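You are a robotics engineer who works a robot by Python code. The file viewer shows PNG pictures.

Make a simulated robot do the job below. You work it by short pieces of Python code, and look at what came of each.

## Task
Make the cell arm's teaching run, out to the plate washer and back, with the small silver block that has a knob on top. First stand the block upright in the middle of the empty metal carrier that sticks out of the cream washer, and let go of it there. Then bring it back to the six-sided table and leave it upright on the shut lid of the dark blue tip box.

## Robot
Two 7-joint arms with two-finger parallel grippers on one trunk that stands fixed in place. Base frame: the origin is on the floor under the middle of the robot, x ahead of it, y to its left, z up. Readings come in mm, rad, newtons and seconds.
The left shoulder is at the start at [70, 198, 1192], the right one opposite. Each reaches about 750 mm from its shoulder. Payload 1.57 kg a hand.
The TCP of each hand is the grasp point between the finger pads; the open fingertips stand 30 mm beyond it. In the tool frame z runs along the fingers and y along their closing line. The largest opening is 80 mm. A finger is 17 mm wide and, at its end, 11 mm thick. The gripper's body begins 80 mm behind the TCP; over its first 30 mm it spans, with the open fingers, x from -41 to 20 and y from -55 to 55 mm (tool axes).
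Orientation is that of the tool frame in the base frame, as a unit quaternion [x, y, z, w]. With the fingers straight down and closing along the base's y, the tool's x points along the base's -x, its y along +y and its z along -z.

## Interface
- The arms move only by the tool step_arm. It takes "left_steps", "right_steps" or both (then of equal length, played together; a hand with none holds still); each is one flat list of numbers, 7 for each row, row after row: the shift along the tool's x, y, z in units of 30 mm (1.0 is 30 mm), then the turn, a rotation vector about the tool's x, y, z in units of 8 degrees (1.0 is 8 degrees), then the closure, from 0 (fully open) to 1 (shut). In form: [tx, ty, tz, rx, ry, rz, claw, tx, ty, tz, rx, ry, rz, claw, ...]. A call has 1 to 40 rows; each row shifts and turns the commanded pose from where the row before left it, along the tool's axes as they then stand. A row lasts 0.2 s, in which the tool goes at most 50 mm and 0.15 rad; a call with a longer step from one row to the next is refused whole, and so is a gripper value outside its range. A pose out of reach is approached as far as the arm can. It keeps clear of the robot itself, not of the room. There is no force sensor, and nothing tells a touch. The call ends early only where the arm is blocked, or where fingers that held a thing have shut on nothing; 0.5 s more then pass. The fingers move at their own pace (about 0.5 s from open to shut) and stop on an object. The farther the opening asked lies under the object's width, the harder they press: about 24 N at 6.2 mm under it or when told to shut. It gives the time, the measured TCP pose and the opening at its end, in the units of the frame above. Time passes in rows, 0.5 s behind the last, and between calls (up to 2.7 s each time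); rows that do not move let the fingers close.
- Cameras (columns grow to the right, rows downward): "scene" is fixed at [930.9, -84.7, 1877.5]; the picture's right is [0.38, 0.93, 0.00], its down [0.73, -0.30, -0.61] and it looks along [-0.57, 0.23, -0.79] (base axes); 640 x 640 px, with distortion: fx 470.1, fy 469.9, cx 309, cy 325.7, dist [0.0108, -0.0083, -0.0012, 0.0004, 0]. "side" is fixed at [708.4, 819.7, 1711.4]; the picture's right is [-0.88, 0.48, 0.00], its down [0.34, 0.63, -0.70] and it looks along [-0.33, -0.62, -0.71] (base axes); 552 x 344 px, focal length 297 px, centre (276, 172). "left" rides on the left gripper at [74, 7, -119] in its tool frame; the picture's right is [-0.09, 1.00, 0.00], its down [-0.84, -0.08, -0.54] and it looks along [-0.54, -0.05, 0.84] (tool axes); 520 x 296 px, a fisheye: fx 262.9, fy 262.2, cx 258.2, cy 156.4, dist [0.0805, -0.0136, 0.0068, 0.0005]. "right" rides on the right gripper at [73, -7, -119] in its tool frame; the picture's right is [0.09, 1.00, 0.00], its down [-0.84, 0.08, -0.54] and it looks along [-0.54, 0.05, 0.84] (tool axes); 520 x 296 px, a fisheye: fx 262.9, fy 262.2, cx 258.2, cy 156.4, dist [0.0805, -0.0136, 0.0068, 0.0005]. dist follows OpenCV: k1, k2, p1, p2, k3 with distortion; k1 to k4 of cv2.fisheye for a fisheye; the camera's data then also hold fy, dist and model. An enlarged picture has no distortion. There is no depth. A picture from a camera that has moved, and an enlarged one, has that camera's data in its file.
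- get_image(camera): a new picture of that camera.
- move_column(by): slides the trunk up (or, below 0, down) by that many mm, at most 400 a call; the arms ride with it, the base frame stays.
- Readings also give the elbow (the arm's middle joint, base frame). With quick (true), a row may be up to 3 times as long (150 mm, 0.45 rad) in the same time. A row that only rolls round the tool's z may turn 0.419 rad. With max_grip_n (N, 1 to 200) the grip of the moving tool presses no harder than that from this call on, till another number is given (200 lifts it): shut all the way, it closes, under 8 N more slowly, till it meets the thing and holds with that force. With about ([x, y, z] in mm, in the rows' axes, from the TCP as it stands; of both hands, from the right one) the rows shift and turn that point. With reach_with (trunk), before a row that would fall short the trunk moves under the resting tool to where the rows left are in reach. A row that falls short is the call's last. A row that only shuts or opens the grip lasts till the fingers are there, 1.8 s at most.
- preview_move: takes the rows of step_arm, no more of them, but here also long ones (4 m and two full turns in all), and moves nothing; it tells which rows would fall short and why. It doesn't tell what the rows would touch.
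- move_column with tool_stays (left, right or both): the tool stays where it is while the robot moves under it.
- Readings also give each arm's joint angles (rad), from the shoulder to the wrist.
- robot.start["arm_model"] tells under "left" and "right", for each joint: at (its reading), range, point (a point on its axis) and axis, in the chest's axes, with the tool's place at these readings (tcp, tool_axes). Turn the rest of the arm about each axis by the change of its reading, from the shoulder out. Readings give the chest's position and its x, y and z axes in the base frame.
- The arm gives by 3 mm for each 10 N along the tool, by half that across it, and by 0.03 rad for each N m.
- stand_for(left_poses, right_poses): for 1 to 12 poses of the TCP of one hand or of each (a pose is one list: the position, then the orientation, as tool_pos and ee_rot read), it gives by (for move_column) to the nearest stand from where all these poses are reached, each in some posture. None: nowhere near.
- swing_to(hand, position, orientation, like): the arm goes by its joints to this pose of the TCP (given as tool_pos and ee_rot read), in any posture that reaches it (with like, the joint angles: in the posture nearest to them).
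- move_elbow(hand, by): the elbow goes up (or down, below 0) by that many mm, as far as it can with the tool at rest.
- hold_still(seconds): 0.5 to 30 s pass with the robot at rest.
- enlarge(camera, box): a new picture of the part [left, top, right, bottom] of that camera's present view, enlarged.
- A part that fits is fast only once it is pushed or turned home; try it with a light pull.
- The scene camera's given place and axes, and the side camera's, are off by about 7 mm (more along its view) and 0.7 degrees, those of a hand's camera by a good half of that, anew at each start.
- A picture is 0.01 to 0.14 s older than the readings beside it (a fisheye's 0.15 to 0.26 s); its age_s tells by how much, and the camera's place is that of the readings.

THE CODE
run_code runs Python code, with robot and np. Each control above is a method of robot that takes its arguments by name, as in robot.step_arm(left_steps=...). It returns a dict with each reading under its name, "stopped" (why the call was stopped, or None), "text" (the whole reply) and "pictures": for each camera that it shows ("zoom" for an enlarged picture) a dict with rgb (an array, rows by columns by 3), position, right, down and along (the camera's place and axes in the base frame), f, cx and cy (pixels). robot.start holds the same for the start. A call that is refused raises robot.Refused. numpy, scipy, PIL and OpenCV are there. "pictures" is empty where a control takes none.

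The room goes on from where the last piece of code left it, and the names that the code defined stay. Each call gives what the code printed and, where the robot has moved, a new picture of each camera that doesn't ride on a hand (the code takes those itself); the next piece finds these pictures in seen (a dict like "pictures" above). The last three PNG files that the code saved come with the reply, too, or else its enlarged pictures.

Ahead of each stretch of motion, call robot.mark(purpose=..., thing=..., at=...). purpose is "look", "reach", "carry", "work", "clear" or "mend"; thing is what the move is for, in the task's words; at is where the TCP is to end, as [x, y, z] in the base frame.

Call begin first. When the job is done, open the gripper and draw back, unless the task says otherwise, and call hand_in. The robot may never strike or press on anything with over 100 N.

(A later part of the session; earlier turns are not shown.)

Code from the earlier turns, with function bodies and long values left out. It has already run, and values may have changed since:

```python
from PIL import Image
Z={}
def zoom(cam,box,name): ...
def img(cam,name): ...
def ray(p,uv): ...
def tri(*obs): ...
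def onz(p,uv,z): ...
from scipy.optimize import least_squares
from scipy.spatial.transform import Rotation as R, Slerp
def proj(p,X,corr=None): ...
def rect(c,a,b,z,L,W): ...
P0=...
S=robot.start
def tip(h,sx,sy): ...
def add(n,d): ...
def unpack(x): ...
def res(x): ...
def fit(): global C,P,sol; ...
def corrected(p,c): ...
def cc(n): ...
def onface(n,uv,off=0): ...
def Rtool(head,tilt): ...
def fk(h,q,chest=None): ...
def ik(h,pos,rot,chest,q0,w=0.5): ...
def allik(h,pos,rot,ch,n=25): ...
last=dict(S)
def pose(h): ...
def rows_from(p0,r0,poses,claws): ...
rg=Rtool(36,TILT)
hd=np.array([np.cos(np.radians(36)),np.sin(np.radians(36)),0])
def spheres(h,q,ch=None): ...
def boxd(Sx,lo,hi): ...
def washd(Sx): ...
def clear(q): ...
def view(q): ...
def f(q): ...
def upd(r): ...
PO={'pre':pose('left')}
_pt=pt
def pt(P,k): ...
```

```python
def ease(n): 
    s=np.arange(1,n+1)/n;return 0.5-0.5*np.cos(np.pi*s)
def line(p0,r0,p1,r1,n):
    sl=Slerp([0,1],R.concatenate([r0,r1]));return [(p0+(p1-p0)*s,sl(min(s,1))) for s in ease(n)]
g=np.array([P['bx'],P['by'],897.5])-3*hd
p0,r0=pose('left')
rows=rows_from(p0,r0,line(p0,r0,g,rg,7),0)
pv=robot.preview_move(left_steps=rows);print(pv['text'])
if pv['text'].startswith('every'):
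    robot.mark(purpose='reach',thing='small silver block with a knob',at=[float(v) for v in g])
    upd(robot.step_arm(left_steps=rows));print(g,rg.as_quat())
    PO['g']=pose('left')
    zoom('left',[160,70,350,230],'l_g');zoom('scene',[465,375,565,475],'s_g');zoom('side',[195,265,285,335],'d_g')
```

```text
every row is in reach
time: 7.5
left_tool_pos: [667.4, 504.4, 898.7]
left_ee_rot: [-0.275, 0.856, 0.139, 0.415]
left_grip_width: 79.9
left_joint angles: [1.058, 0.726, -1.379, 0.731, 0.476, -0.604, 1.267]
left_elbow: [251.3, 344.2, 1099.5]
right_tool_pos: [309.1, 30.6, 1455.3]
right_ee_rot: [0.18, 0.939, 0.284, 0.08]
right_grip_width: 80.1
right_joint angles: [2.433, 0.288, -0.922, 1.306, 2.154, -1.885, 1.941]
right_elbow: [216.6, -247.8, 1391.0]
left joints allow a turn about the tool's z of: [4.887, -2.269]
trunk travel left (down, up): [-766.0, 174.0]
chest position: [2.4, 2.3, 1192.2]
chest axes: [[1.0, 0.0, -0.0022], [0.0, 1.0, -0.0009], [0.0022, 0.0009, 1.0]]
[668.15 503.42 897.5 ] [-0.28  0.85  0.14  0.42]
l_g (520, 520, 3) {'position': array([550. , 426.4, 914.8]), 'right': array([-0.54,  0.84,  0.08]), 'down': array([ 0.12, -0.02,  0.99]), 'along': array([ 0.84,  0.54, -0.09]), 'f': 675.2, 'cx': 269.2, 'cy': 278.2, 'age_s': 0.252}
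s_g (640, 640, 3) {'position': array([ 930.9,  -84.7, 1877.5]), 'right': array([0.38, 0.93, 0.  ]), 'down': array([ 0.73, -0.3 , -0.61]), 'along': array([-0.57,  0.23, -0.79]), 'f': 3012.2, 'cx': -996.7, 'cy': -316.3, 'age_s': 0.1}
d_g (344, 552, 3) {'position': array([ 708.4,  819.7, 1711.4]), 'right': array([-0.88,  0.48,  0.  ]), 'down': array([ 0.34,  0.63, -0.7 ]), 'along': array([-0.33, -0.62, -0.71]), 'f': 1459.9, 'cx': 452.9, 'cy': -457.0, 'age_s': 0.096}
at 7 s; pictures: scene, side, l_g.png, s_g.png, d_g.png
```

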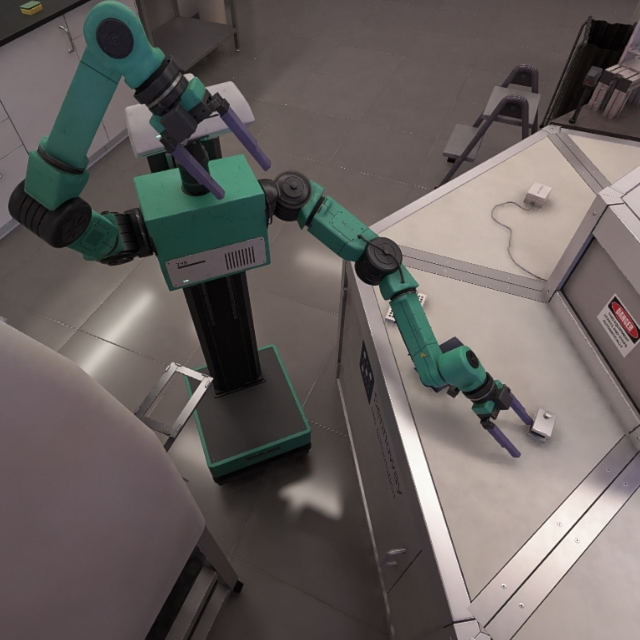

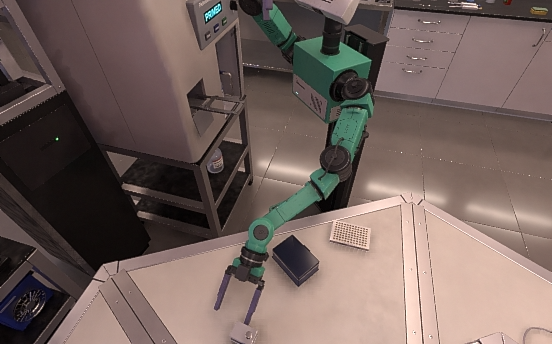

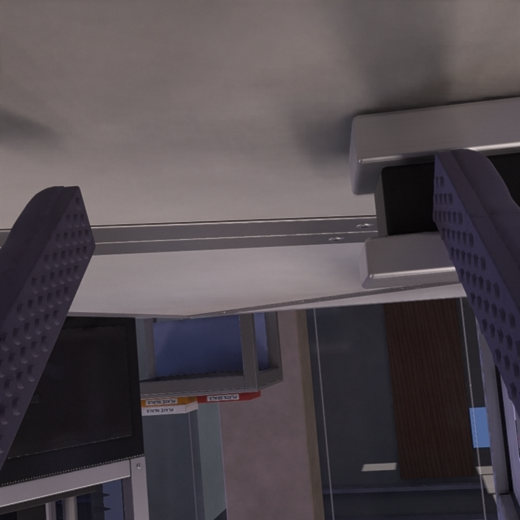

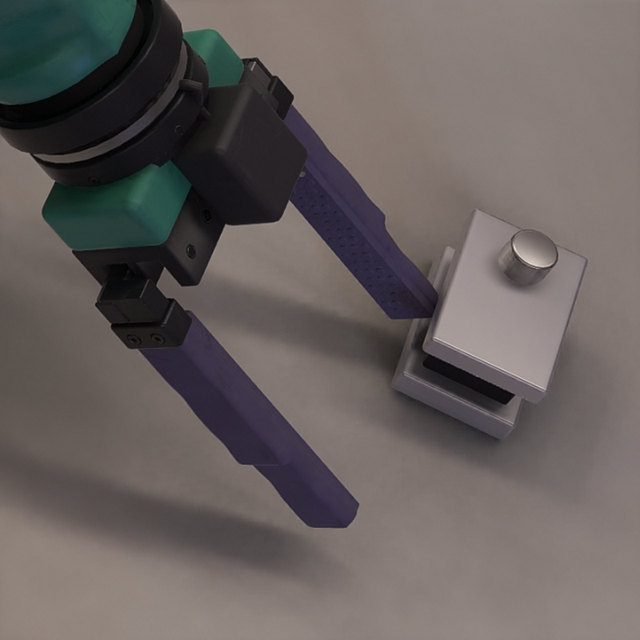

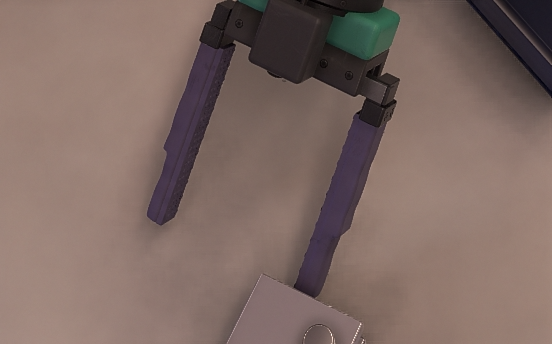

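```python
zoom('left',[270,70,430,200],'l_g2');zoom('scene',[503,385,583,465],'s_g2')
def fitblock(obs,x0,free_z=False):
    def mk(x):
        Q=dict(P);Q['bx'],Q['by'],Q['bt']=x[:3]
        if free_z:
            for k in ('bz','kz','tz','bz1','bz2'):Q[k]=P[k]+x[3]
        return Q
    def f(x):
        Q=mk(x);return np.concatenate([proj(n,pt(Q,k),C[n[0]])[0]-uv for n,d in obs.items() for k,uv in d.items()])
    s=least_squares(f,list(x0)+([0] if free_z else []));print(s.x,s.fun.round(1));return s.x
ob={'s_g':{('k',):(534,249),('b',-1,-1,'bz'):(475,209),('b',-1,1,'bz'):(587,260),('b',1,1,'bz'):(546,391),('b',1,-1,'bz'):(432,335),('b',1,-1,'tz'):(391,386),('b',1,1,'tz'):(504,440)},
'd_g':{('b',-1,-1,'bz'):(362,324),('b',1,-1,'bz'):(262,274)},
'l_g':{('b',1,-1,'tz'):(354,116),('b',1,-1,'bz2'):(359,163),('b',1,-1,'bz'):(369,278),('b',1,-1,'bz1'):(366,239)}}
nb=fitblock(ob,[680,570,-54],True);nb=fitblock(ob,[680,570,-54])
print(nb[:2]-[P['bx'],P['by']],PO['g'][1].inv().apply(np.r_[nb[:2],894]-PO['g'][0]))
qn=np.array(last['left_joint angles'])
h2=nb[2]+90;hd2=np.array([np.cos(np.radians(h2)),np.sin(np.radians(h2)),0])
g2=np.r_[nb[:2],897]-3*hd2
for tilt in (52,56,60,64):
    for ch in (1192.5,1140,1090,1040):
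        q,e=ik('left',g2,Rtool(h2,tilt),ch,qn);print(tilt,ch,round(e,1),q)
```

```text
l_g2 (520, 520, 3) {'position': array([550. , 426.4, 914.8]), 'right': array([-0.54,  0.84,  0.08]), 'down': array([ 0.12, -0.02,  0.99]), 'along': array([ 0.84,  0.54, -0.09]), 'f': 726.6, 'cx': -32.7, 'cy': 330.4, 'age_s': 0.252}
s_g2 (640, 640, 3) {'position': array([ 930.9,  -84.7, 1877.5]), 'right': array([0.38, 0.93, 0.  ]), 'down': array([ 0.73, -0.3 , -0.61]), 'along': array([-0.57,  0.23, -0.79]), 'f': 3766.8, 'cx': -1550.0, 'cy': -475.8, 'age_s': 0.1}
[674.48 575.65 -52.17   0.25] [-0.1  0.4  0.2 -0.6  0.7 -0.5  0.7  2.6 -0.6  4.5 -0.2  1.4 -1.8  0.5 -0.3 -3.2 -1.3 -2.4  1.5  1.6  1.1  0.2  2.4 -1.   1.7  0.5]
[674.47 575.76 -52.05] [-0.2  0.6 -0.  -0.3  0.4 -0.5  0.8  2.8 -0.5  4.9 -0.1  1.7 -1.6  0.7 -0.2 -3.  -1.2 -1.9  1.6  0.7  1.1 -0.7  2.5 -2.1  1.7 -0.4]
[ 3.89 70.58] [-25.23  53.61  40.66]
52 1192.5 19.1 [ 1.3   0.57 -2.51  0.38  1.44 -0.23  1.3 ]
52 1140 6.5 [ 1.42  0.59 -2.38  0.4   1.56 -0.36  1.01]
52 1090 0.1 [ 1.41  0.64 -1.72  0.4   1.15 -0.57  0.79]
52 1040 0.0 [ 1.4   0.7  -1.3   0.52  0.83 -0.76  0.71]
56 1192.5 16.0 [ 1.25  0.57 -2.54  0.33  1.22 -0.18  1.55]
56 1140 1.4 [ 1.4   0.58 -2.55  0.39  1.49 -0.27  1.23]
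56 1090 0.0 [ 1.22  0.72 -1.21  0.56  0.61 -0.62  0.89]
56 1040 0.0 [ 1.27  0.77 -1.11  0.67  0.6  -0.75  0.81]
60 1192.5 15.1 [ 1.2   0.58 -2.55  0.28  0.91 -0.15  1.88]
60 1140 0.0 [ 1.22  0.62 -1.78  0.33  0.76 -0.33  1.28]
60 1090 0.0 [ 1.16  0.77 -1.22  0.65  0.46 -0.57  1.07]
60 1040 0.0 [ 1.19  0.81 -1.08  0.76  0.47 -0.71  0.93]
64 1192.5 16.2 [ 1.15  0.59 -2.5   0.22  0.51 -0.14  2.25]
64 1140 0.0 [ 1.13  0.63 -1.51  0.31  0.32 -0.29  1.47]
64 1090 0.0 [ 1.13  0.81 -1.28  0.69  0.31 -0.52  1.28]
64 1040 0.0 [ 1.15  0.86 -1.12  0.82  0.36 -0.66  1.09]
at 7 s; pictures: l_g2.png, s_g2.png
```

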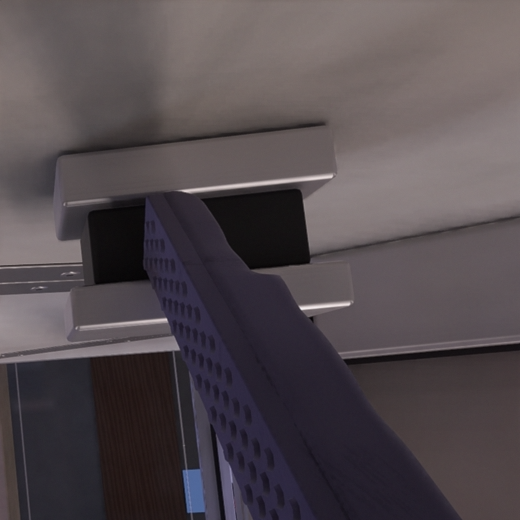

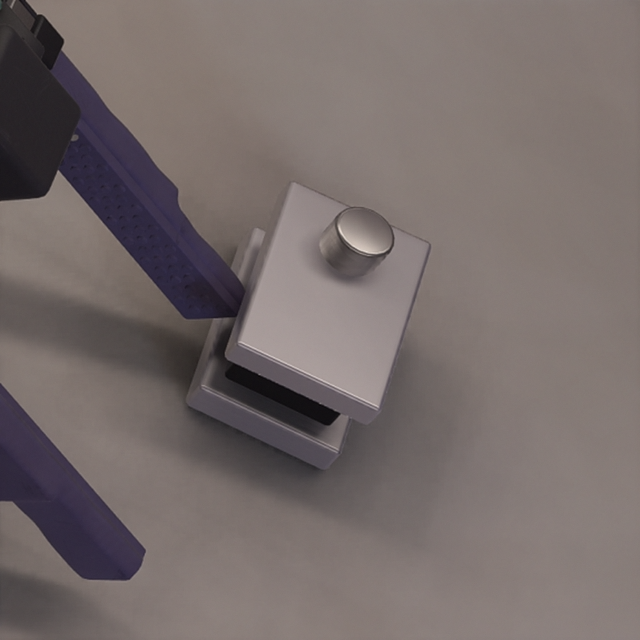

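```python
ob['l_g2']={('b',1,-1,'tz'):(59,156),('b',-1,-1,'tz'):(330,125),('b',1,-1,'bz2'):(63,206),('b',-1,-1,'bz2'):(336,176),('b',1,-1,'bz'):(76,330),('b',-1,-1,'bz'):(353,304),('b',1,-1,'bz1'):(72,289),('b',-1,-1,'bz1'):(348,262)}
ob['s_g2']={('k',):(365,231),('b',-1,-1,'bz'):(292,181),('b',-1,1,'bz'):(431,244),('b',1,1,'bz'):(380,409),('b',1,-1,'bz'):(237,342),('b',1,-1,'tz'):(186,403),('b',1,1,'tz'):(327,471)}
nb=fitblock(ob,[680,570,-54])
TILT=57;h2=nb[2]+90;hd2=np.array([np.cos(np.radians(h2)),np.sin(np.radians(h2)),0])
g2=np.r_[nb[:2],897]-4*hd2;rg2=Rtool(h2,TILT);pre2=g2-45*hd2+[0,0,50]
from scipy.special import comb
def bez(cps,n,r0,r1,rs=(0,1)):
    cps=np.array(cps,float);m=len(cps)-1;t=np.linspace(0,1,400)
    c=sum(comb(m,i)*((1-t)**(m-i)*t**i)[:,None]*cps[i] for i in range(m+1))
    L=np.r_[0,np.cumsum(np.linalg.norm(np.diff(c,axis=0),axis=1))];L/=L[-1]
    sl=Slerp([0,1],R.concatenate([r0,r1]))
    return [(np.array([np.interp(s,L,c[:,j]) for j in range(3)]),sl(np.clip((s-rs[0])/(rs[1]-rs[0]),0,1))) for s in ease(n)]
p0,r0=pose('left')
path=bez([p0,p0-32*hd,p0-18*hd+[0,0,48],pre2],8,r0,rg2,(.15,1))
lat=np.array([-hd2[1],hd2[0],0])
for p,r in path:
    t_=p+r.apply([-8.5,45,32])-np.r_[nb[:2],0];print(np.array([t_@hd2,t_@lat,t_[2]]).round(),(p+r.apply([74,7,-119])).round())
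rows=rows_from(p0,r0,path,0)
pv=robot.preview_move(left_steps=rows);print(pv['text'])
print(robot.stand_for(left_poses=[list(np.r_[g2,rg2.as_quat()])])['text'])
if pv['text'].startswith('every'):
    robot.mark(purpose='mend',thing='small silver block with a knob',at=[float(v) for v in pre2])
    upd(robot.step_arm(left_steps=rows))
    upd(robot.move_column(by=-115,tool_stays='left'))
    zoom('left',[160,0,350,160],'l_p2');zoom('scene',[483,365,583,465],'s_p2')
```

```text
[674.54 575.79 -51.98] [-0.1  0.7  0.1 -0.2  0.6 -0.4  1.1  3.  -0.2  5.1  0.2  2.  -1.3  0.8 -0.3 -3.  -1.4 -1.8  1.4  0.9  1.  -0.6  2.3 -2.   1.6 -0.4  1.1  0.8  0.3  0.6  2.  -0.2  1.
  0.1  1.2 -2.   0.6 -1.9  1.1 -1.2  0.2 -1.3 -0.9  1.  -1.5 -0.1  0.2  0.3  0.6  3.4 -0.6  3.1 -0.4  1.9 -2.  -0. ]
[-21.  -8. 886.] [548. 426. 914.]
[-30.  -7. 890.] [540. 421. 918.]
[-37.  -4. 904.] [533. 419. 929.]
[-34.   5. 919.] [531. 426. 941.]
[-28.  19. 930.] [528. 439. 949.]
[-22.  32. 935.] [525. 453. 951.]
[-19.  42. 937.] [522. 462. 950.]
[-18.  45. 937.] [521. 465. 950.]
every row is in reach
by: None
time: 9.3
left_tool_pos: [635.9, 545.9, 946.6]
left_ee_rot: [-0.287, 0.832, 0.153, 0.45]
left_grip_width: 79.9
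left_joint angles: [1.031, 1.0, -1.342, 1.052, 0.372, -0.667, 1.391]
left_elbow: [211.9, 396.3, 1116.5]
right_tool_pos: [310.9, 31.6, 1455.3]
right_ee_rot: [0.179, 0.939, 0.282, 0.08]
right_grip_width: 80.1
right_joint angles: [2.433, 0.286, -0.922, 1.299, 2.152, -1.887, 1.937]
right_elbow: [216.6, -247.8, 1391.0]
left joints allow a turn about the tool's z of: [4.887, -2.967]
trunk travel left (down, up): [-766.0, 174.0]
chest position: [2.8, 1.7, 1192.5]
chest axes: [[1.0, 0.0, -0.0024], [0.0, 1.0, -0.0013], [0.0024, 0.0013, 1.0]]
time: 11.6
left_tool_pos: [637.4, 547.2, 949.8]
left_ee_rot: [-0.287, 0.832, 0.153, 0.45]
left_grip_width: 79.9
left_joint angles: [1.239, 1.098, -1.278, 1.241, 0.578, -0.901, 1.122]
left_elbow: [204.6, 407.5, 1044.5]
right_tool_pos: [308.9, 31.5, 1341.1]
right_ee_rot: [0.179, 0.939, 0.282, 0.08]
right_grip_width: 80.1
right_joint angles: [2.435, 0.286, -0.925, 1.302, 2.154, -1.883, 1.939]
right_elbow: [214.8, -247.9, 1277.9]
trunk travel left (down, up): [-651.0, 289.0]
chest position: [3.2, 0.6, 1077.1]
chest axes: [[1.0, 0.0, -0.0025], [0.0, 1.0, -0.0012], [0.0025, 0.0012, 1.0]]
l_p2 (520, 520, 3) {'position': array([522.6, 464.8, 952.3]), 'right': array([-0.57,  0.82,  0.07]), 'down': array([ 0.05, -0.05,  1.  ]), 'along': array([ 0.82,  0.57, -0.01]), 'f': 627.7, 'cx': 269.3, 'cy': 470.3, 'age_s': 0.258}
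s_p2 (640, 640, 3) {'position': array([ 930.9,  -84.7, 1877.5]), 'right': array([0.38, 0.93, 0.  ]), 'down': array([ 0.73, -0.3 , -0.61]), 'along': array([-0.57,  0.23, -0.79]), 'f': 3012.2, 'cx': -1111.5, 'cy': -252.3, 'age_s': 0.106}
at 12 s; pictures: scene, side, l_p2.png, s_p2.png
```

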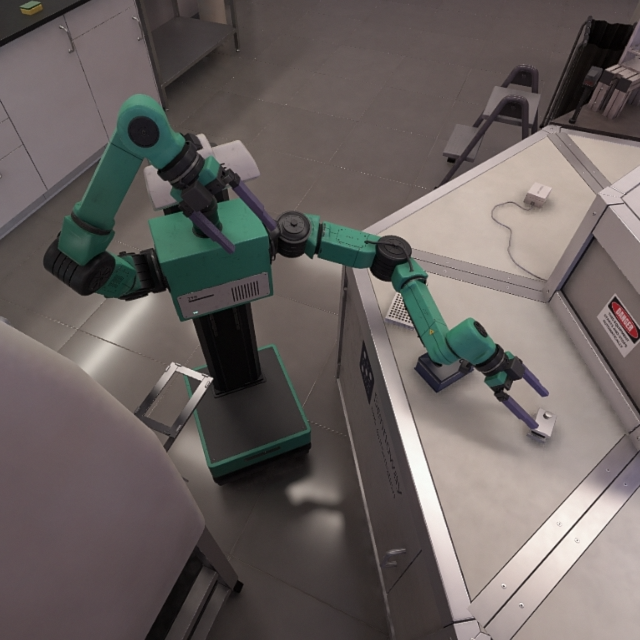

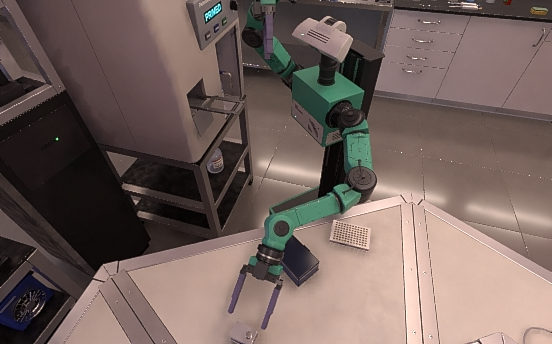

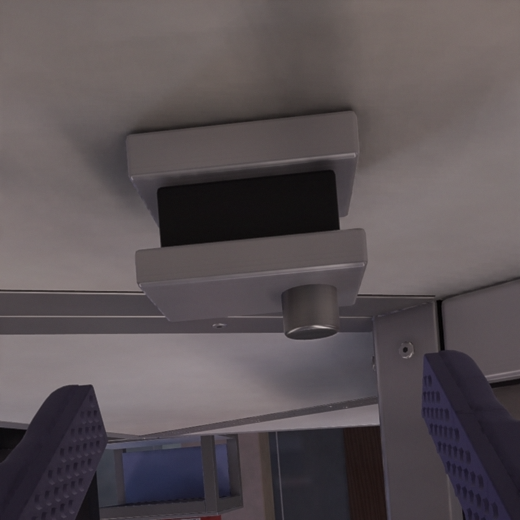

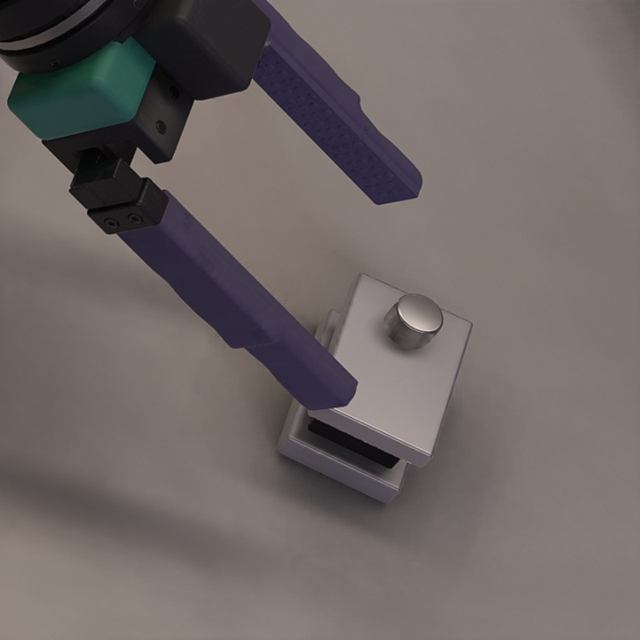

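```python
ob2={'l_p2':{('b',1,-1,'tz'):(127,134),('b',-1,-1,'tz'):(355,111),('b',1,-1,'bz2'):(130,176),('b',-1,-1,'bz2'):(358,153),('b',1,-1,'bz'):(139,285),('b',-1,-1,'bz'):(367,263),('b',1,-1,'bz1'):(136,251),('b',-1,-1,'bz1'):(364,229)},
's_p2':{('k',):(420,313),('b',-1,-1,'bz'):(361,273),('b',-1,1,'bz'):(472,322),('b',1,1,'bz'):(432,455),('b',1,-1,'tz'):(277,450),('b',1,1,'tz'):(389,504)}}
nb2=fitblock(ob2,nb,True)
p0,r0=pose('left')
g2=np.r_[(nb[:2]+nb2[:2])/2,897.5]-4*hd2
rows=rows_from(p0,r0,line(p0,r0,g2,rg2,6),0)
pv=robot.preview_move(left_steps=rows);print(pv['text'])
if pv['text'].startswith('every') and np.linalg.norm(nb2[:2]-nb[:2])<4:
    robot.mark(purpose='reach',thing='small silver block with a knob',at=[float(v) for v in g2])
    upd(robot.step_arm(left_steps=rows));print(g2)
    PO['g2']=pose('left')
    zoom('left',[160,70,350,230],'l_g3');zoom('scene',[493,375,593,475],'s_g3')
```

```text
[674.66 575.18 -51.47  -0.28] [ 0.7  1.6  2.  -1.3  1.1  3.4  2.5  1.5  0.2  1.3  2.   0.9  0.6  0.4  2.2 -0.8 -2.8  1.7 -3.1  1.1 -1.4  2.1 -0.3  4.2 -1.5  3.9 -1.7  2. ]
every row is in reach
time: 13.2
left_tool_pos: [670.1, 572.4, 895.0]
left_ee_rot: [-0.286, 0.831, 0.155, 0.452]
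left_grip_width: 79.9
left_joint angles: [1.236, 0.824, -1.318, 0.723, 0.611, -0.644, 1.016]
left_elbow: [252.0, 363.4, 1024.2]
right_tool_pos: [308.7, 31.3, 1341.1]
right_ee_rot: [0.18, 0.938, 0.284, 0.079]
right_grip_width: 80.1
right_joint angles: [2.435, 0.288, -0.925, 1.304, 2.154, -1.881, 1.939]
right_elbow: [214.8, -247.9, 1277.9]
left joints allow a turn about the tool's z of: [4.538, -2.443]
trunk travel left (down, up): [-651.0, 289.0]
chest position: [3.3, 0.6, 1077.2]
chest axes: [[1.0, 0.0, -0.0025], [0.0, 1.0, -0.0012], [0.0025, 0.0012, 1.0]]
[671.45 573.02 897.5 ]
l_g3 (520, 520, 3) {'position': array([555.9, 490.9, 899.4]), 'right': array([-0.57,  0.82,  0.08]), 'down': array([ 0.05, -0.06,  1.  ]), 'along': array([ 0.82,  0.57, -0.  ]), 'f': 675.2, 'cx': 269.2, 'cy': 278.2, 'age_s': 0.241}
s_g3 (640, 640, 3) {'position': array([ 930.9,  -84.7, 1877.5]), 'right': array([0.38, 0.93, 0.  ]), 'down': array([ 0.73, -0.3 , -0.61]), 'along': array([-0.57,  0.23, -0.79]), 'f': 3012.2, 'cx': -1175.1, 'cy': -316.3, 'age_s': 0.089}
at 13 s; pictures: scene, side, l_g3.png, s_g3.png
```

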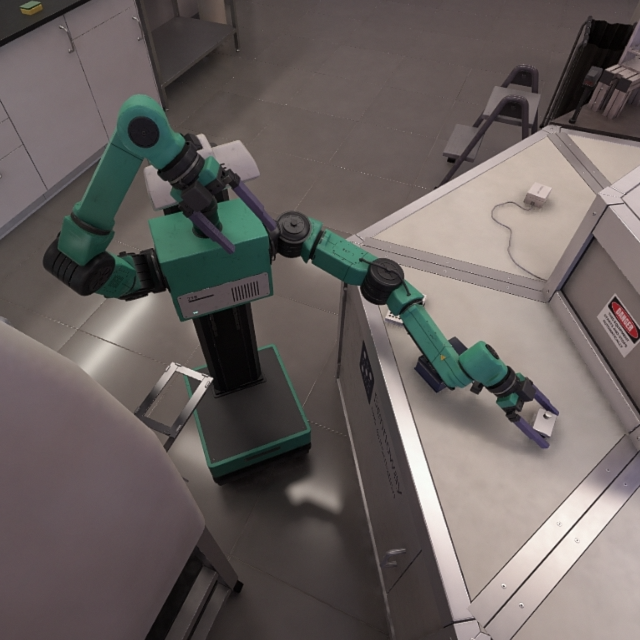

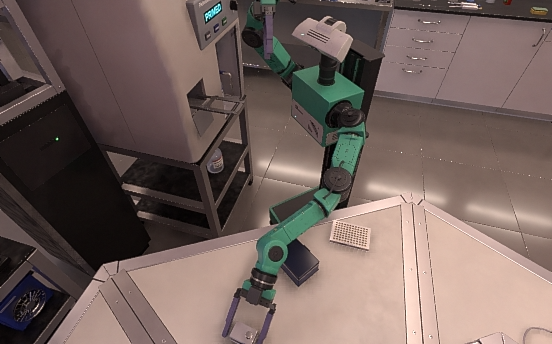

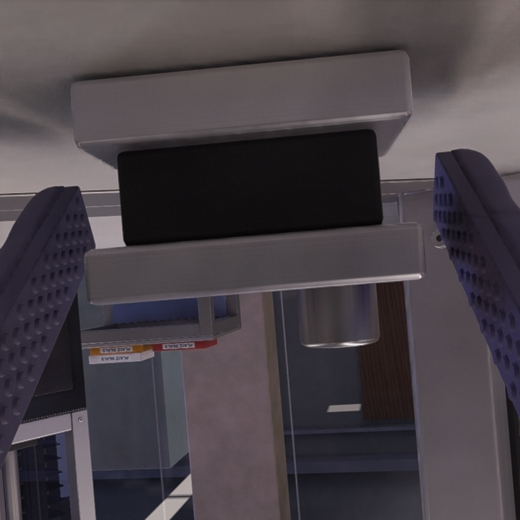

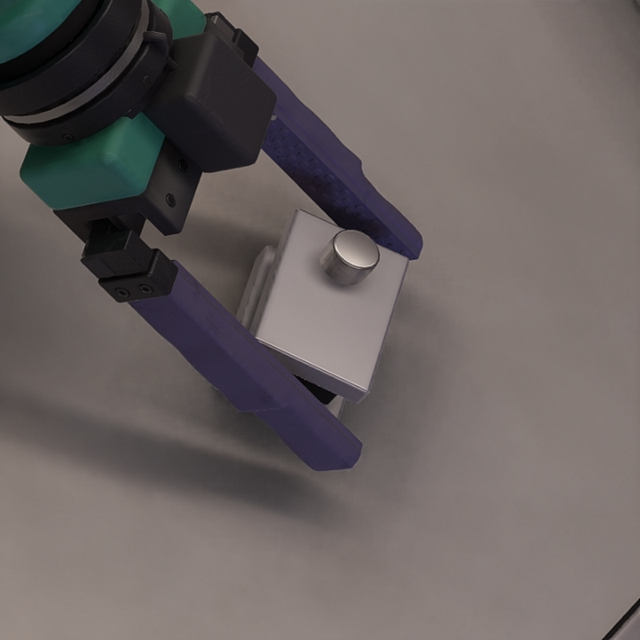

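```python
robot.mark(purpose='reach',thing='small silver block with a knob',at=[float(v) for v in pose('left')[0]])
upd(robot.step_arm(left_steps=[0,0,0,0,0,0,1]))
PO['closed']=pose('left')
zoom('left',[160,70,350,230],'l_cl');zoom('scene',[493,375,593,475],'s_cl')
if 54<last['left_grip_width']<63:
    robot.mark(purpose='carry',thing='small silver block with a knob',at=[float(v) for v in pose('left')[0]+[0,0,135]])
    upd(robot.move_column(by=135))
    PO['up']=pose('left')
    zoom('left',[160,70,350,230],'l_up')
```

```text
time: 14.5
left_tool_pos: [669.9, 573.3, 893.4]
left_ee_rot: [-0.285, 0.829, 0.155, 0.455]
left_grip_width: 59.8
left_joint angles: [1.229, 0.831, -1.316, 0.733, 0.597, -0.641, 1.028]
left_elbow: [250.7, 365.0, 1021.2]
right_tool_pos: [309.0, 31.5, 1340.9]
right_ee_rot: [0.18, 0.939, 0.284, 0.08]
right_grip_width: 80.1
right_joint angles: [2.435, 0.288, -0.925, 1.304, 2.154, -1.881, 1.939]
right_elbow: [214.8, -247.9, 1277.9]
left joints allow a turn about the tool's z of: [4.538, -2.443]
trunk travel left (down, up): [-651.0, 289.0]
chest position: [3.6, 0.8, 1077.2]
chest axes: [[1.0, 0.0, -0.0028], [0.0, 1.0, -0.0014], [0.0028, 0.0014, 1.0]]
l_cl (520, 520, 3) {'position': array([555.8, 492.8, 898. ]), 'right': array([-0.57,  0.82,  0.07]), 'down': array([ 0.04, -0.06,  1.  ]), 'along': array([0.82, 0.57, 0.  ]), 'f': 675.2, 'cx': 269.2, 'cy': 278.2, 'age_s': 0.246}
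s_cl (640, 640, 3) {'position': array([ 930.9,  -84.7, 1877.5]), 'right': array([0.38, 0.93, 0.  ]), 'down': array([ 0.73, -0.3 , -0.61]), 'along': array([-0.57,  0.23, -0.79]), 'f': 3012.2, 'cx': -1175.1, 'cy': -316.3, 'age_s': 0.094}
time: 16.6
left_tool_pos: [671.0, 572.9, 1029.8]
left_ee_rot: [-0.285, 0.83, 0.154, 0.454]
left_grip_width: 59.8
left_joint angles: [1.239, 0.84, -1.344, 0.745, 0.607, -0.639, 1.044]
left_elbow: [246.8, 368.6, 1153.6]
right_tool_pos: [310.9, 32.3, 1475.1]
right_ee_rot: [0.18, 0.939, 0.284, 0.08]
right_grip_width: 80.1
right_joint angles: [2.433, 0.29, -0.923, 1.307, 2.155, -1.883, 1.941]
right_elbow: [218.4, -247.7, 1409.8]
trunk travel left (down, up): [-786.0, 154.0]
chest position: [4.3, 1.5, 1210.7]
chest axes: [[1.0, 0.0, -0.0031], [0.0, 1.0, -0.0016], [0.0031, 0.0016, 1.0]]
l_up (520, 520, 3) {'position': array([ 556.2,  491.5, 1032.6]), 'right': array([-0.57,  0.82,  0.08]), 'down': array([ 0.04, -0.06,  1.  ]), 'along': array([ 0.82,  0.57, -0.  ]), 'f': 675.2, 'cx': 269.2, 'cy': 278.2, 'age_s': 0.234}
at 17 s; pictures: scene, side, l_cl.png, s_cl.png, l_up.png
```

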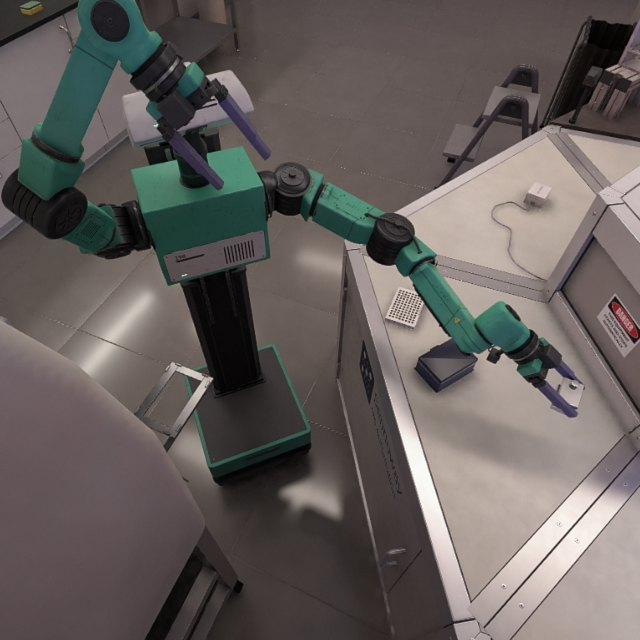

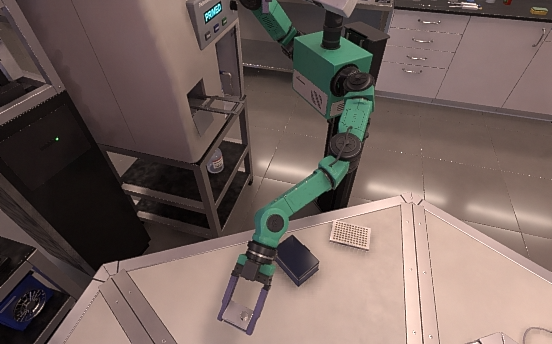

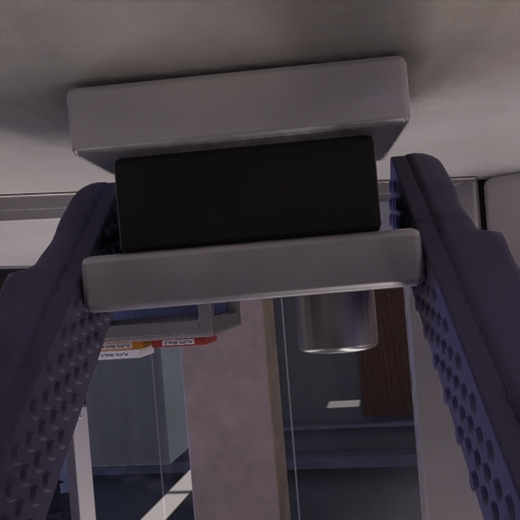

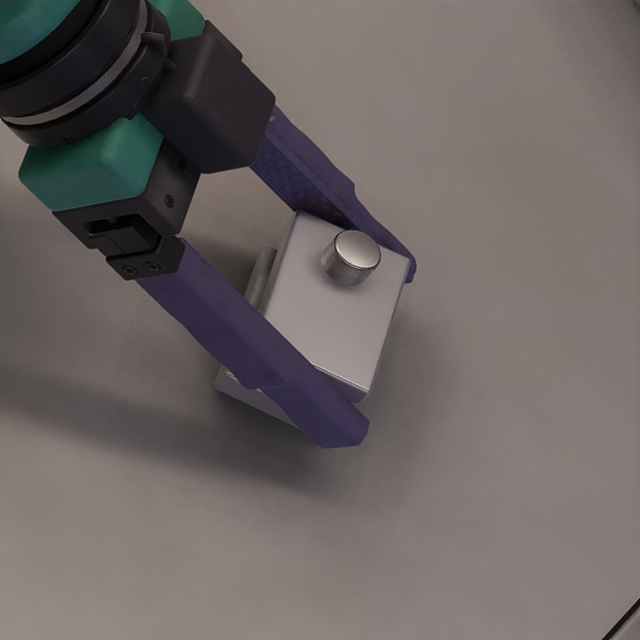

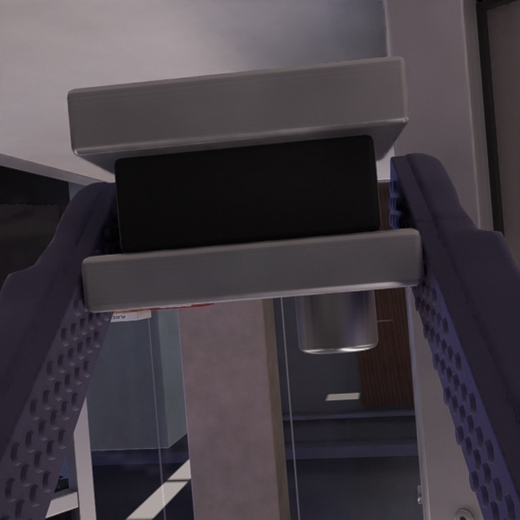

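```python
pc,rc_=PO['closed']
Tb=rc_.inv().apply(np.array([674.6,575.6,P['tz']])-pc);Rb=rc_.inv()*R.from_euler('z',-51.9,degrees=True)
print(Tb,Rb.as_matrix())
def tool_for(xyz,yaw):
    r=R.from_euler('z',yaw,degrees=True)*Rb.inv();return np.array(xyz,float)-r.apply(Tb),r
cen=np.array([P['cx'],P['cy'],P['cz']])
YAW=P['ct']-90-33.7
ph,rh=tool_for(cen+[0,0,22],YAW);print(ph)
p0,r0=pose('left')
path=bez([p0,[680,400,1130],[560,-10,1200],ph],28,r0,rh,(0,.97))
q=np.array(last['left_joint angles']);RS=spheres('right',np.array(last['right_joint angles']),1211)
for i,(p,r) in enumerate(path):
    q,e=ik('left',p,r,1211,q);Sx=spheres('left',q,1211)
    if i%3==0: print(p.round(),q,round(e,1),int(washd(Sx).min()),int((np.linalg.norm(Sx[:,None,:3]-RS[None,:,:3],axis=2)-Sx[:,None,3]-RS[None,:,3]).min()))
rows=rows_from(p0,r0,path,1);A=np.array(rows).reshape(-1,7);print(np.linalg.norm(A[:,:3],axis=1).max()*30,np.radians(np.linalg.norm(A[:,3:6],axis=1).max()*8))
print(robot.preview_move(left_steps=rows)['text'])
```

```text
[25.89 -0.99 22.59] [[-0.   -0.54 -0.84]
 [-1.    0.   -0.  ]
 [ 0.    0.84 -0.54]]
[ 409.48 -164.78 1109.4 ]
[ 671.  571. 1031.] [ 1.26  0.83 -1.39  0.72  0.64 -0.63  1.03] 0.0 387 305
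[ 671.  537. 1049.] [ 1.2   0.93 -1.25  0.99  0.59 -0.71  1.  ] 0.0 362 309
[ 665.  464. 1079.] [ 1.1   1.06 -1.09  1.36  0.63 -0.81  0.89] 0.0 315 315
[ 645.  358. 1110.] [ 1.01  1.12 -0.95  1.71  0.74 -0.89  0.75] 0.0 257 318
[ 612.  233. 1136.] [ 1.    1.09 -0.87  1.97  0.9  -0.95  0.59] 0.0 200 265
[ 566.  105. 1150.] [ 1.14  1.   -0.99  2.11  1.05 -0.95  0.49] 0.0 154 208
[ 514.  -11. 1149.] [ 1.31  0.84 -1.18  2.15  1.17 -0.88  0.41] 0.0 110 173
[ 463.  -98. 1135.] [ 1.43  0.67 -1.35  2.13  1.26 -0.77  0.33] 0.0 74 152
[ 424. -149. 1118.] [ 1.46  0.54 -1.44  2.09  1.31 -0.69  0.26] 0.0 60 155
[ 409. -165. 1109.] [ 1.47  0.5  -1.51  2.11  1.2  -0.66  0.37] 0.0 59 156
45.889011777929554 0.11750528708856743
every row is in reach
at 17 s; pictures: scene, side
```

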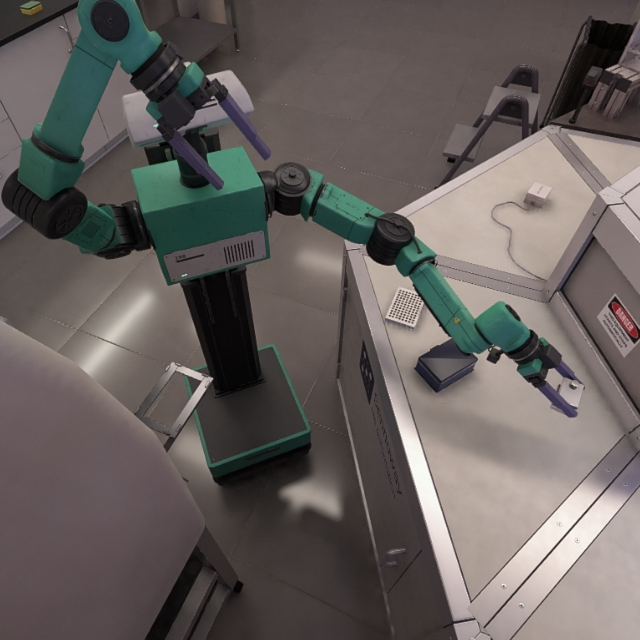

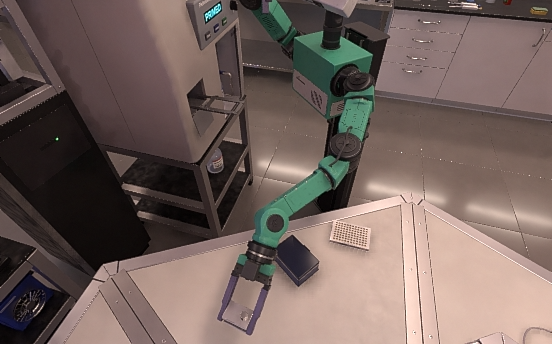

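```python
robot.mark(purpose='carry',thing='small silver block to the metal carrier of the washer',at=[float(v) for v in ph])
upd(robot.step_arm(left_steps=rows))
PO['hov']=pose('left');print(PO['hov'][0]-ph,np.degrees((PO['hov'][1]*rh.inv()).as_rotvec()))
zoom('left',[110,0,410,230],'l_h');zoom('scene',[125,350,225,450],'s_h');zoom('right',[10,80,110,185],'r_h')
```

```text
time: 23.2
left_tool_pos: [411.3, -166.6, 1108.2]
left_ee_rot: [0.555, 0.68, -0.304, 0.369]
left_grip_width: 59.8
left_joint angles: [1.354, 0.476, -1.4, 2.107, 1.157, -0.761, 0.335]
left_elbow: [300.6, 289.3, 1167.3]
right_tool_pos: [309.7, 28.5, 1475.3]
right_ee_rot: [0.18, 0.938, 0.284, 0.08]
right_grip_width: 80.1
right_joint angles: [2.433, 0.286, -0.923, 1.304, 2.154, -1.883, 1.939]
right_elbow: [218.4, -247.7, 1409.8]
left joints allow a turn about the tool's z of: [5.76, -3.142]
trunk travel left (down, up): [-786.0, 154.0]
chest position: [2.5, -0.5, 1212.0]
chest axes: [[1.0, 0.0, -0.0025], [0.0, 1.0, 0.0002], [0.0025, -0.0002, 1.0]]
[ 1.82 -1.82 -1.2 ] [0.3  0.15 0.29]
l_h (520, 520, 3) {'position': array([ 390.7,  -28.6, 1110.8]), 'right': array([0.99, 0.15, 0.07]), 'down': array([-0.07, -0.01,  1.  ]), 'along': array([ 0.15, -0.99, -0.  ]), 'f': 373.7, 'cx': 256.1, 'cy': 337.3, 'age_s': 0.229}
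s_h (640, 640, 3) {'position': array([ 930.9,  -84.7, 1877.5]), 'right': array([0.38, 0.93, 0.  ]), 'down': array([ 0.73, -0.3 , -0.61]), 'along': array([-0.57,  0.23, -0.79]), 'f': 3007.2, 'cx': 1176.5, 'cy': -155.9, 'age_s': 0.111}
r_h (520, 520, 3) {'position': array([ 210.3,   -7.9, 1566.7]), 'right': array([0.21, 0.81, 0.55]), 'down': array([ 0.66, -0.53,  0.53]), 'along': array([ 0.72,  0.26, -0.64]), 'f': 785.5, 'cx': 1003.6, 'cy': 358.3, 'age_s': 0.192}
at 23 s; pictures: scene, side, l_h.png, s_h.png, r_h.png
```

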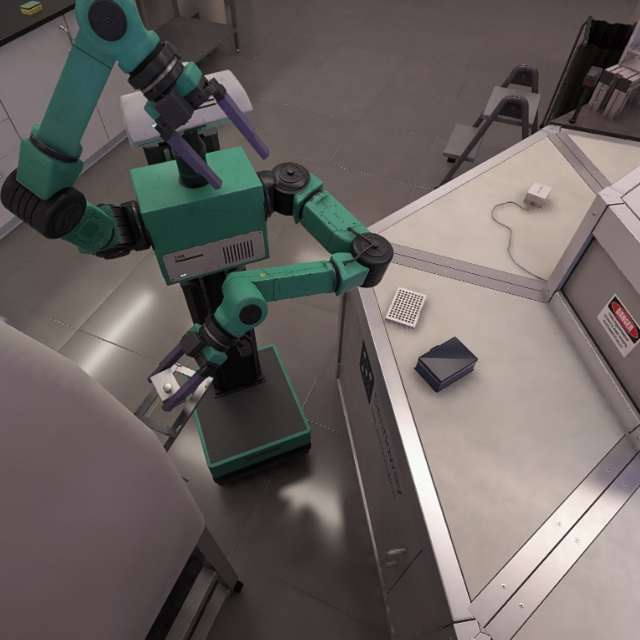

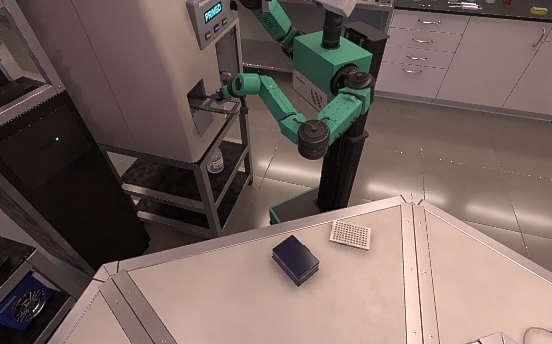

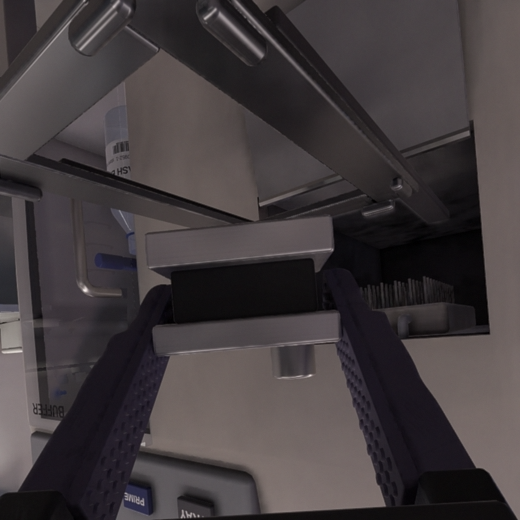

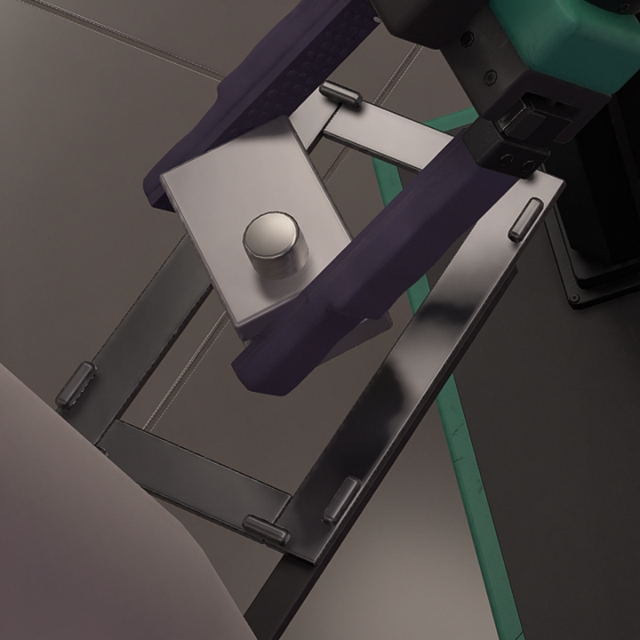

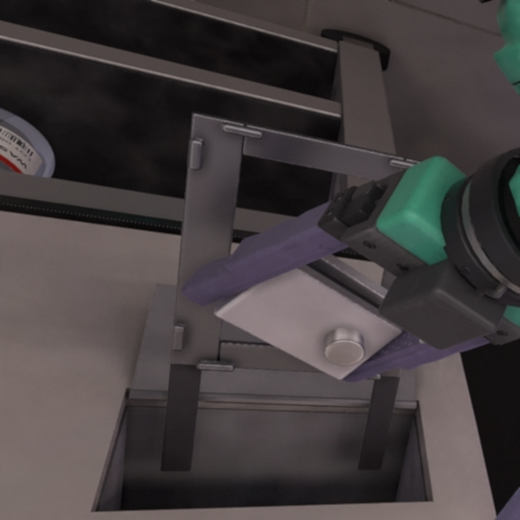

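```python
def blockpts(pos,rot,k):
    Q=dict(P);Q['bx']=Q['by']=Q['bt']=0
    return pos+rot.apply(pt(Q,k)-[0,0,P['tz']])
pb=PO['hov'][0]+PO['hov'][1].apply(Tb);rb=PO['hov'][1]*Rb
print(pb-cen,rb.as_euler('xyz',degrees=True))
for n in ('l_h','s_h','r_h'):
    print(n,{k[1:]:proj(n,blockpts(pb,rb,k),C[n[0]])[0].round().tolist() for k in [('k',)]+[('b',a,b,z) for z in ('bz','tz') for a in (-1,1) for b in (-1,1)]})
    print(n,{k:proj(n,pt(P,k),C[n[0]])[0].round().tolist() for k in [(t,a,b) for t in 'ch' for a in (-1,1) for b in (-1,1)]})
def bright(n,s=2,gam=.6,crop=None):
    a=(255*(Z[n]['rgb']/255.)**gam).astype(np.uint8);im=Image.fromarray(a)
    if crop: im=im.crop(crop)
    im.resize((im.width*s,im.height*s),Image.BICUBIC).save(n+'_b.png')
bright('l_h');bright('r_h');zoom('left',[160,70,350,230],'l_h2')
```

```text
[ 1.76 -1.64 20.77] [  -0.32   -0.08 -168.33]
l_h {(): [292.0, 384.0], (-1, -1, 'bz'): [339.0, 350.0], (-1, 1, 'bz'): [323.0, 345.0], (1, -1, 'bz'): [151.0, 364.0], (1, 1, 'bz'): [182.0, 356.0], (-1, -1, 'tz'): [329.0, 223.0], (-1, 1, 'tz'): [316.0, 250.0], (1, -1, 'tz'): [141.0, 241.0], (1, 1, 'tz'): [175.0, 263.0]}
l_h {('c', -1, -1): [-58.0, 172.0], ('c', -1, 1): [167.0, -73.0], ('c', 1, -1): [245.0, 245.0], ('c', 1, 1): [423.0, 198.0], ('h', -1, -1): [28.0, 168.0], ('h', -1, 1): [169.0, 61.0], ('h', 1, -1): [254.0, 233.0], ('h', 1, 1): [370.0, 200.0]}
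s_h {(): [266.0, 228.0], (-1, -1, 'bz'): [359.0, 254.0], (-1, 1, 'bz'): [230.0, 321.0], (1, -1, 'bz'): [279.0, 108.0], (1, 1, 'bz'): [153.0, 171.0], (-1, -1, 'tz'): [388.0, 320.0], (-1, 1, 'tz'): [265.0, 385.0], (1, -1, 'tz'): [310.0, 177.0], (1, 1, 'tz'): [189.0, 238.0]}
s_h {('c', -1, -1): [302.0, 76.0], ('c', -1, 1): [565.0, 180.0], ('c', 1, -1): [36.0, 439.0], ('c', 1, 1): [315.0, 563.0], ('h', -1, -1): [322.0, 132.0], ('h', -1, 1): [490.0, 199.0], ('h', 1, -1): [117.0, 418.0], ('h', 1, 1): [293.0, 495.0]}
r_h {(): [339.0, 350.0], (-1, -1, 'bz'): [397.0, 329.0], (-1, 1, 'bz'): [335.0, 378.0], (1, -1, 'bz'): [278.0, 258.0], (1, 1, 'bz'): [207.0, 312.0], (-1, -1, 'tz'): [393.0, 293.0], (-1, 1, 'tz'): [334.0, 339.0], (1, -1, 'tz'): [281.0, 223.0], (1, 1, 'tz'): [215.0, 273.0]}
r_h {('c', -1, -1): [192.0, 112.0], ('c', -1, 1): [443.0, 166.0], ('c', 1, -1): [169.0, 362.0], ('c', 1, 1): [400.0, 376.0], ('h', -1, -1): [241.0, 153.0], ('h', -1, 1): [398.0, 184.0], ('h', 1, -1): [220.0, 341.0], ('h', 1, 1): [367.0, 352.0]}
l_h2 (520, 520, 3) {'position': array([ 390.7,  -28.6, 1110.8]), 'right': array([0.99, 0.15, 0.07]), 'down': array([-0.07, -0.01,  1.  ]), 'along': array([ 0.15, -0.99, -0.  ]), 'f': 675.2, 'cx': 269.2, 'cy': 278.2, 'age_s': 0.229}
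at 23 s; pictures: l_h_b.png, r_h_b.png, l_h2.png
```

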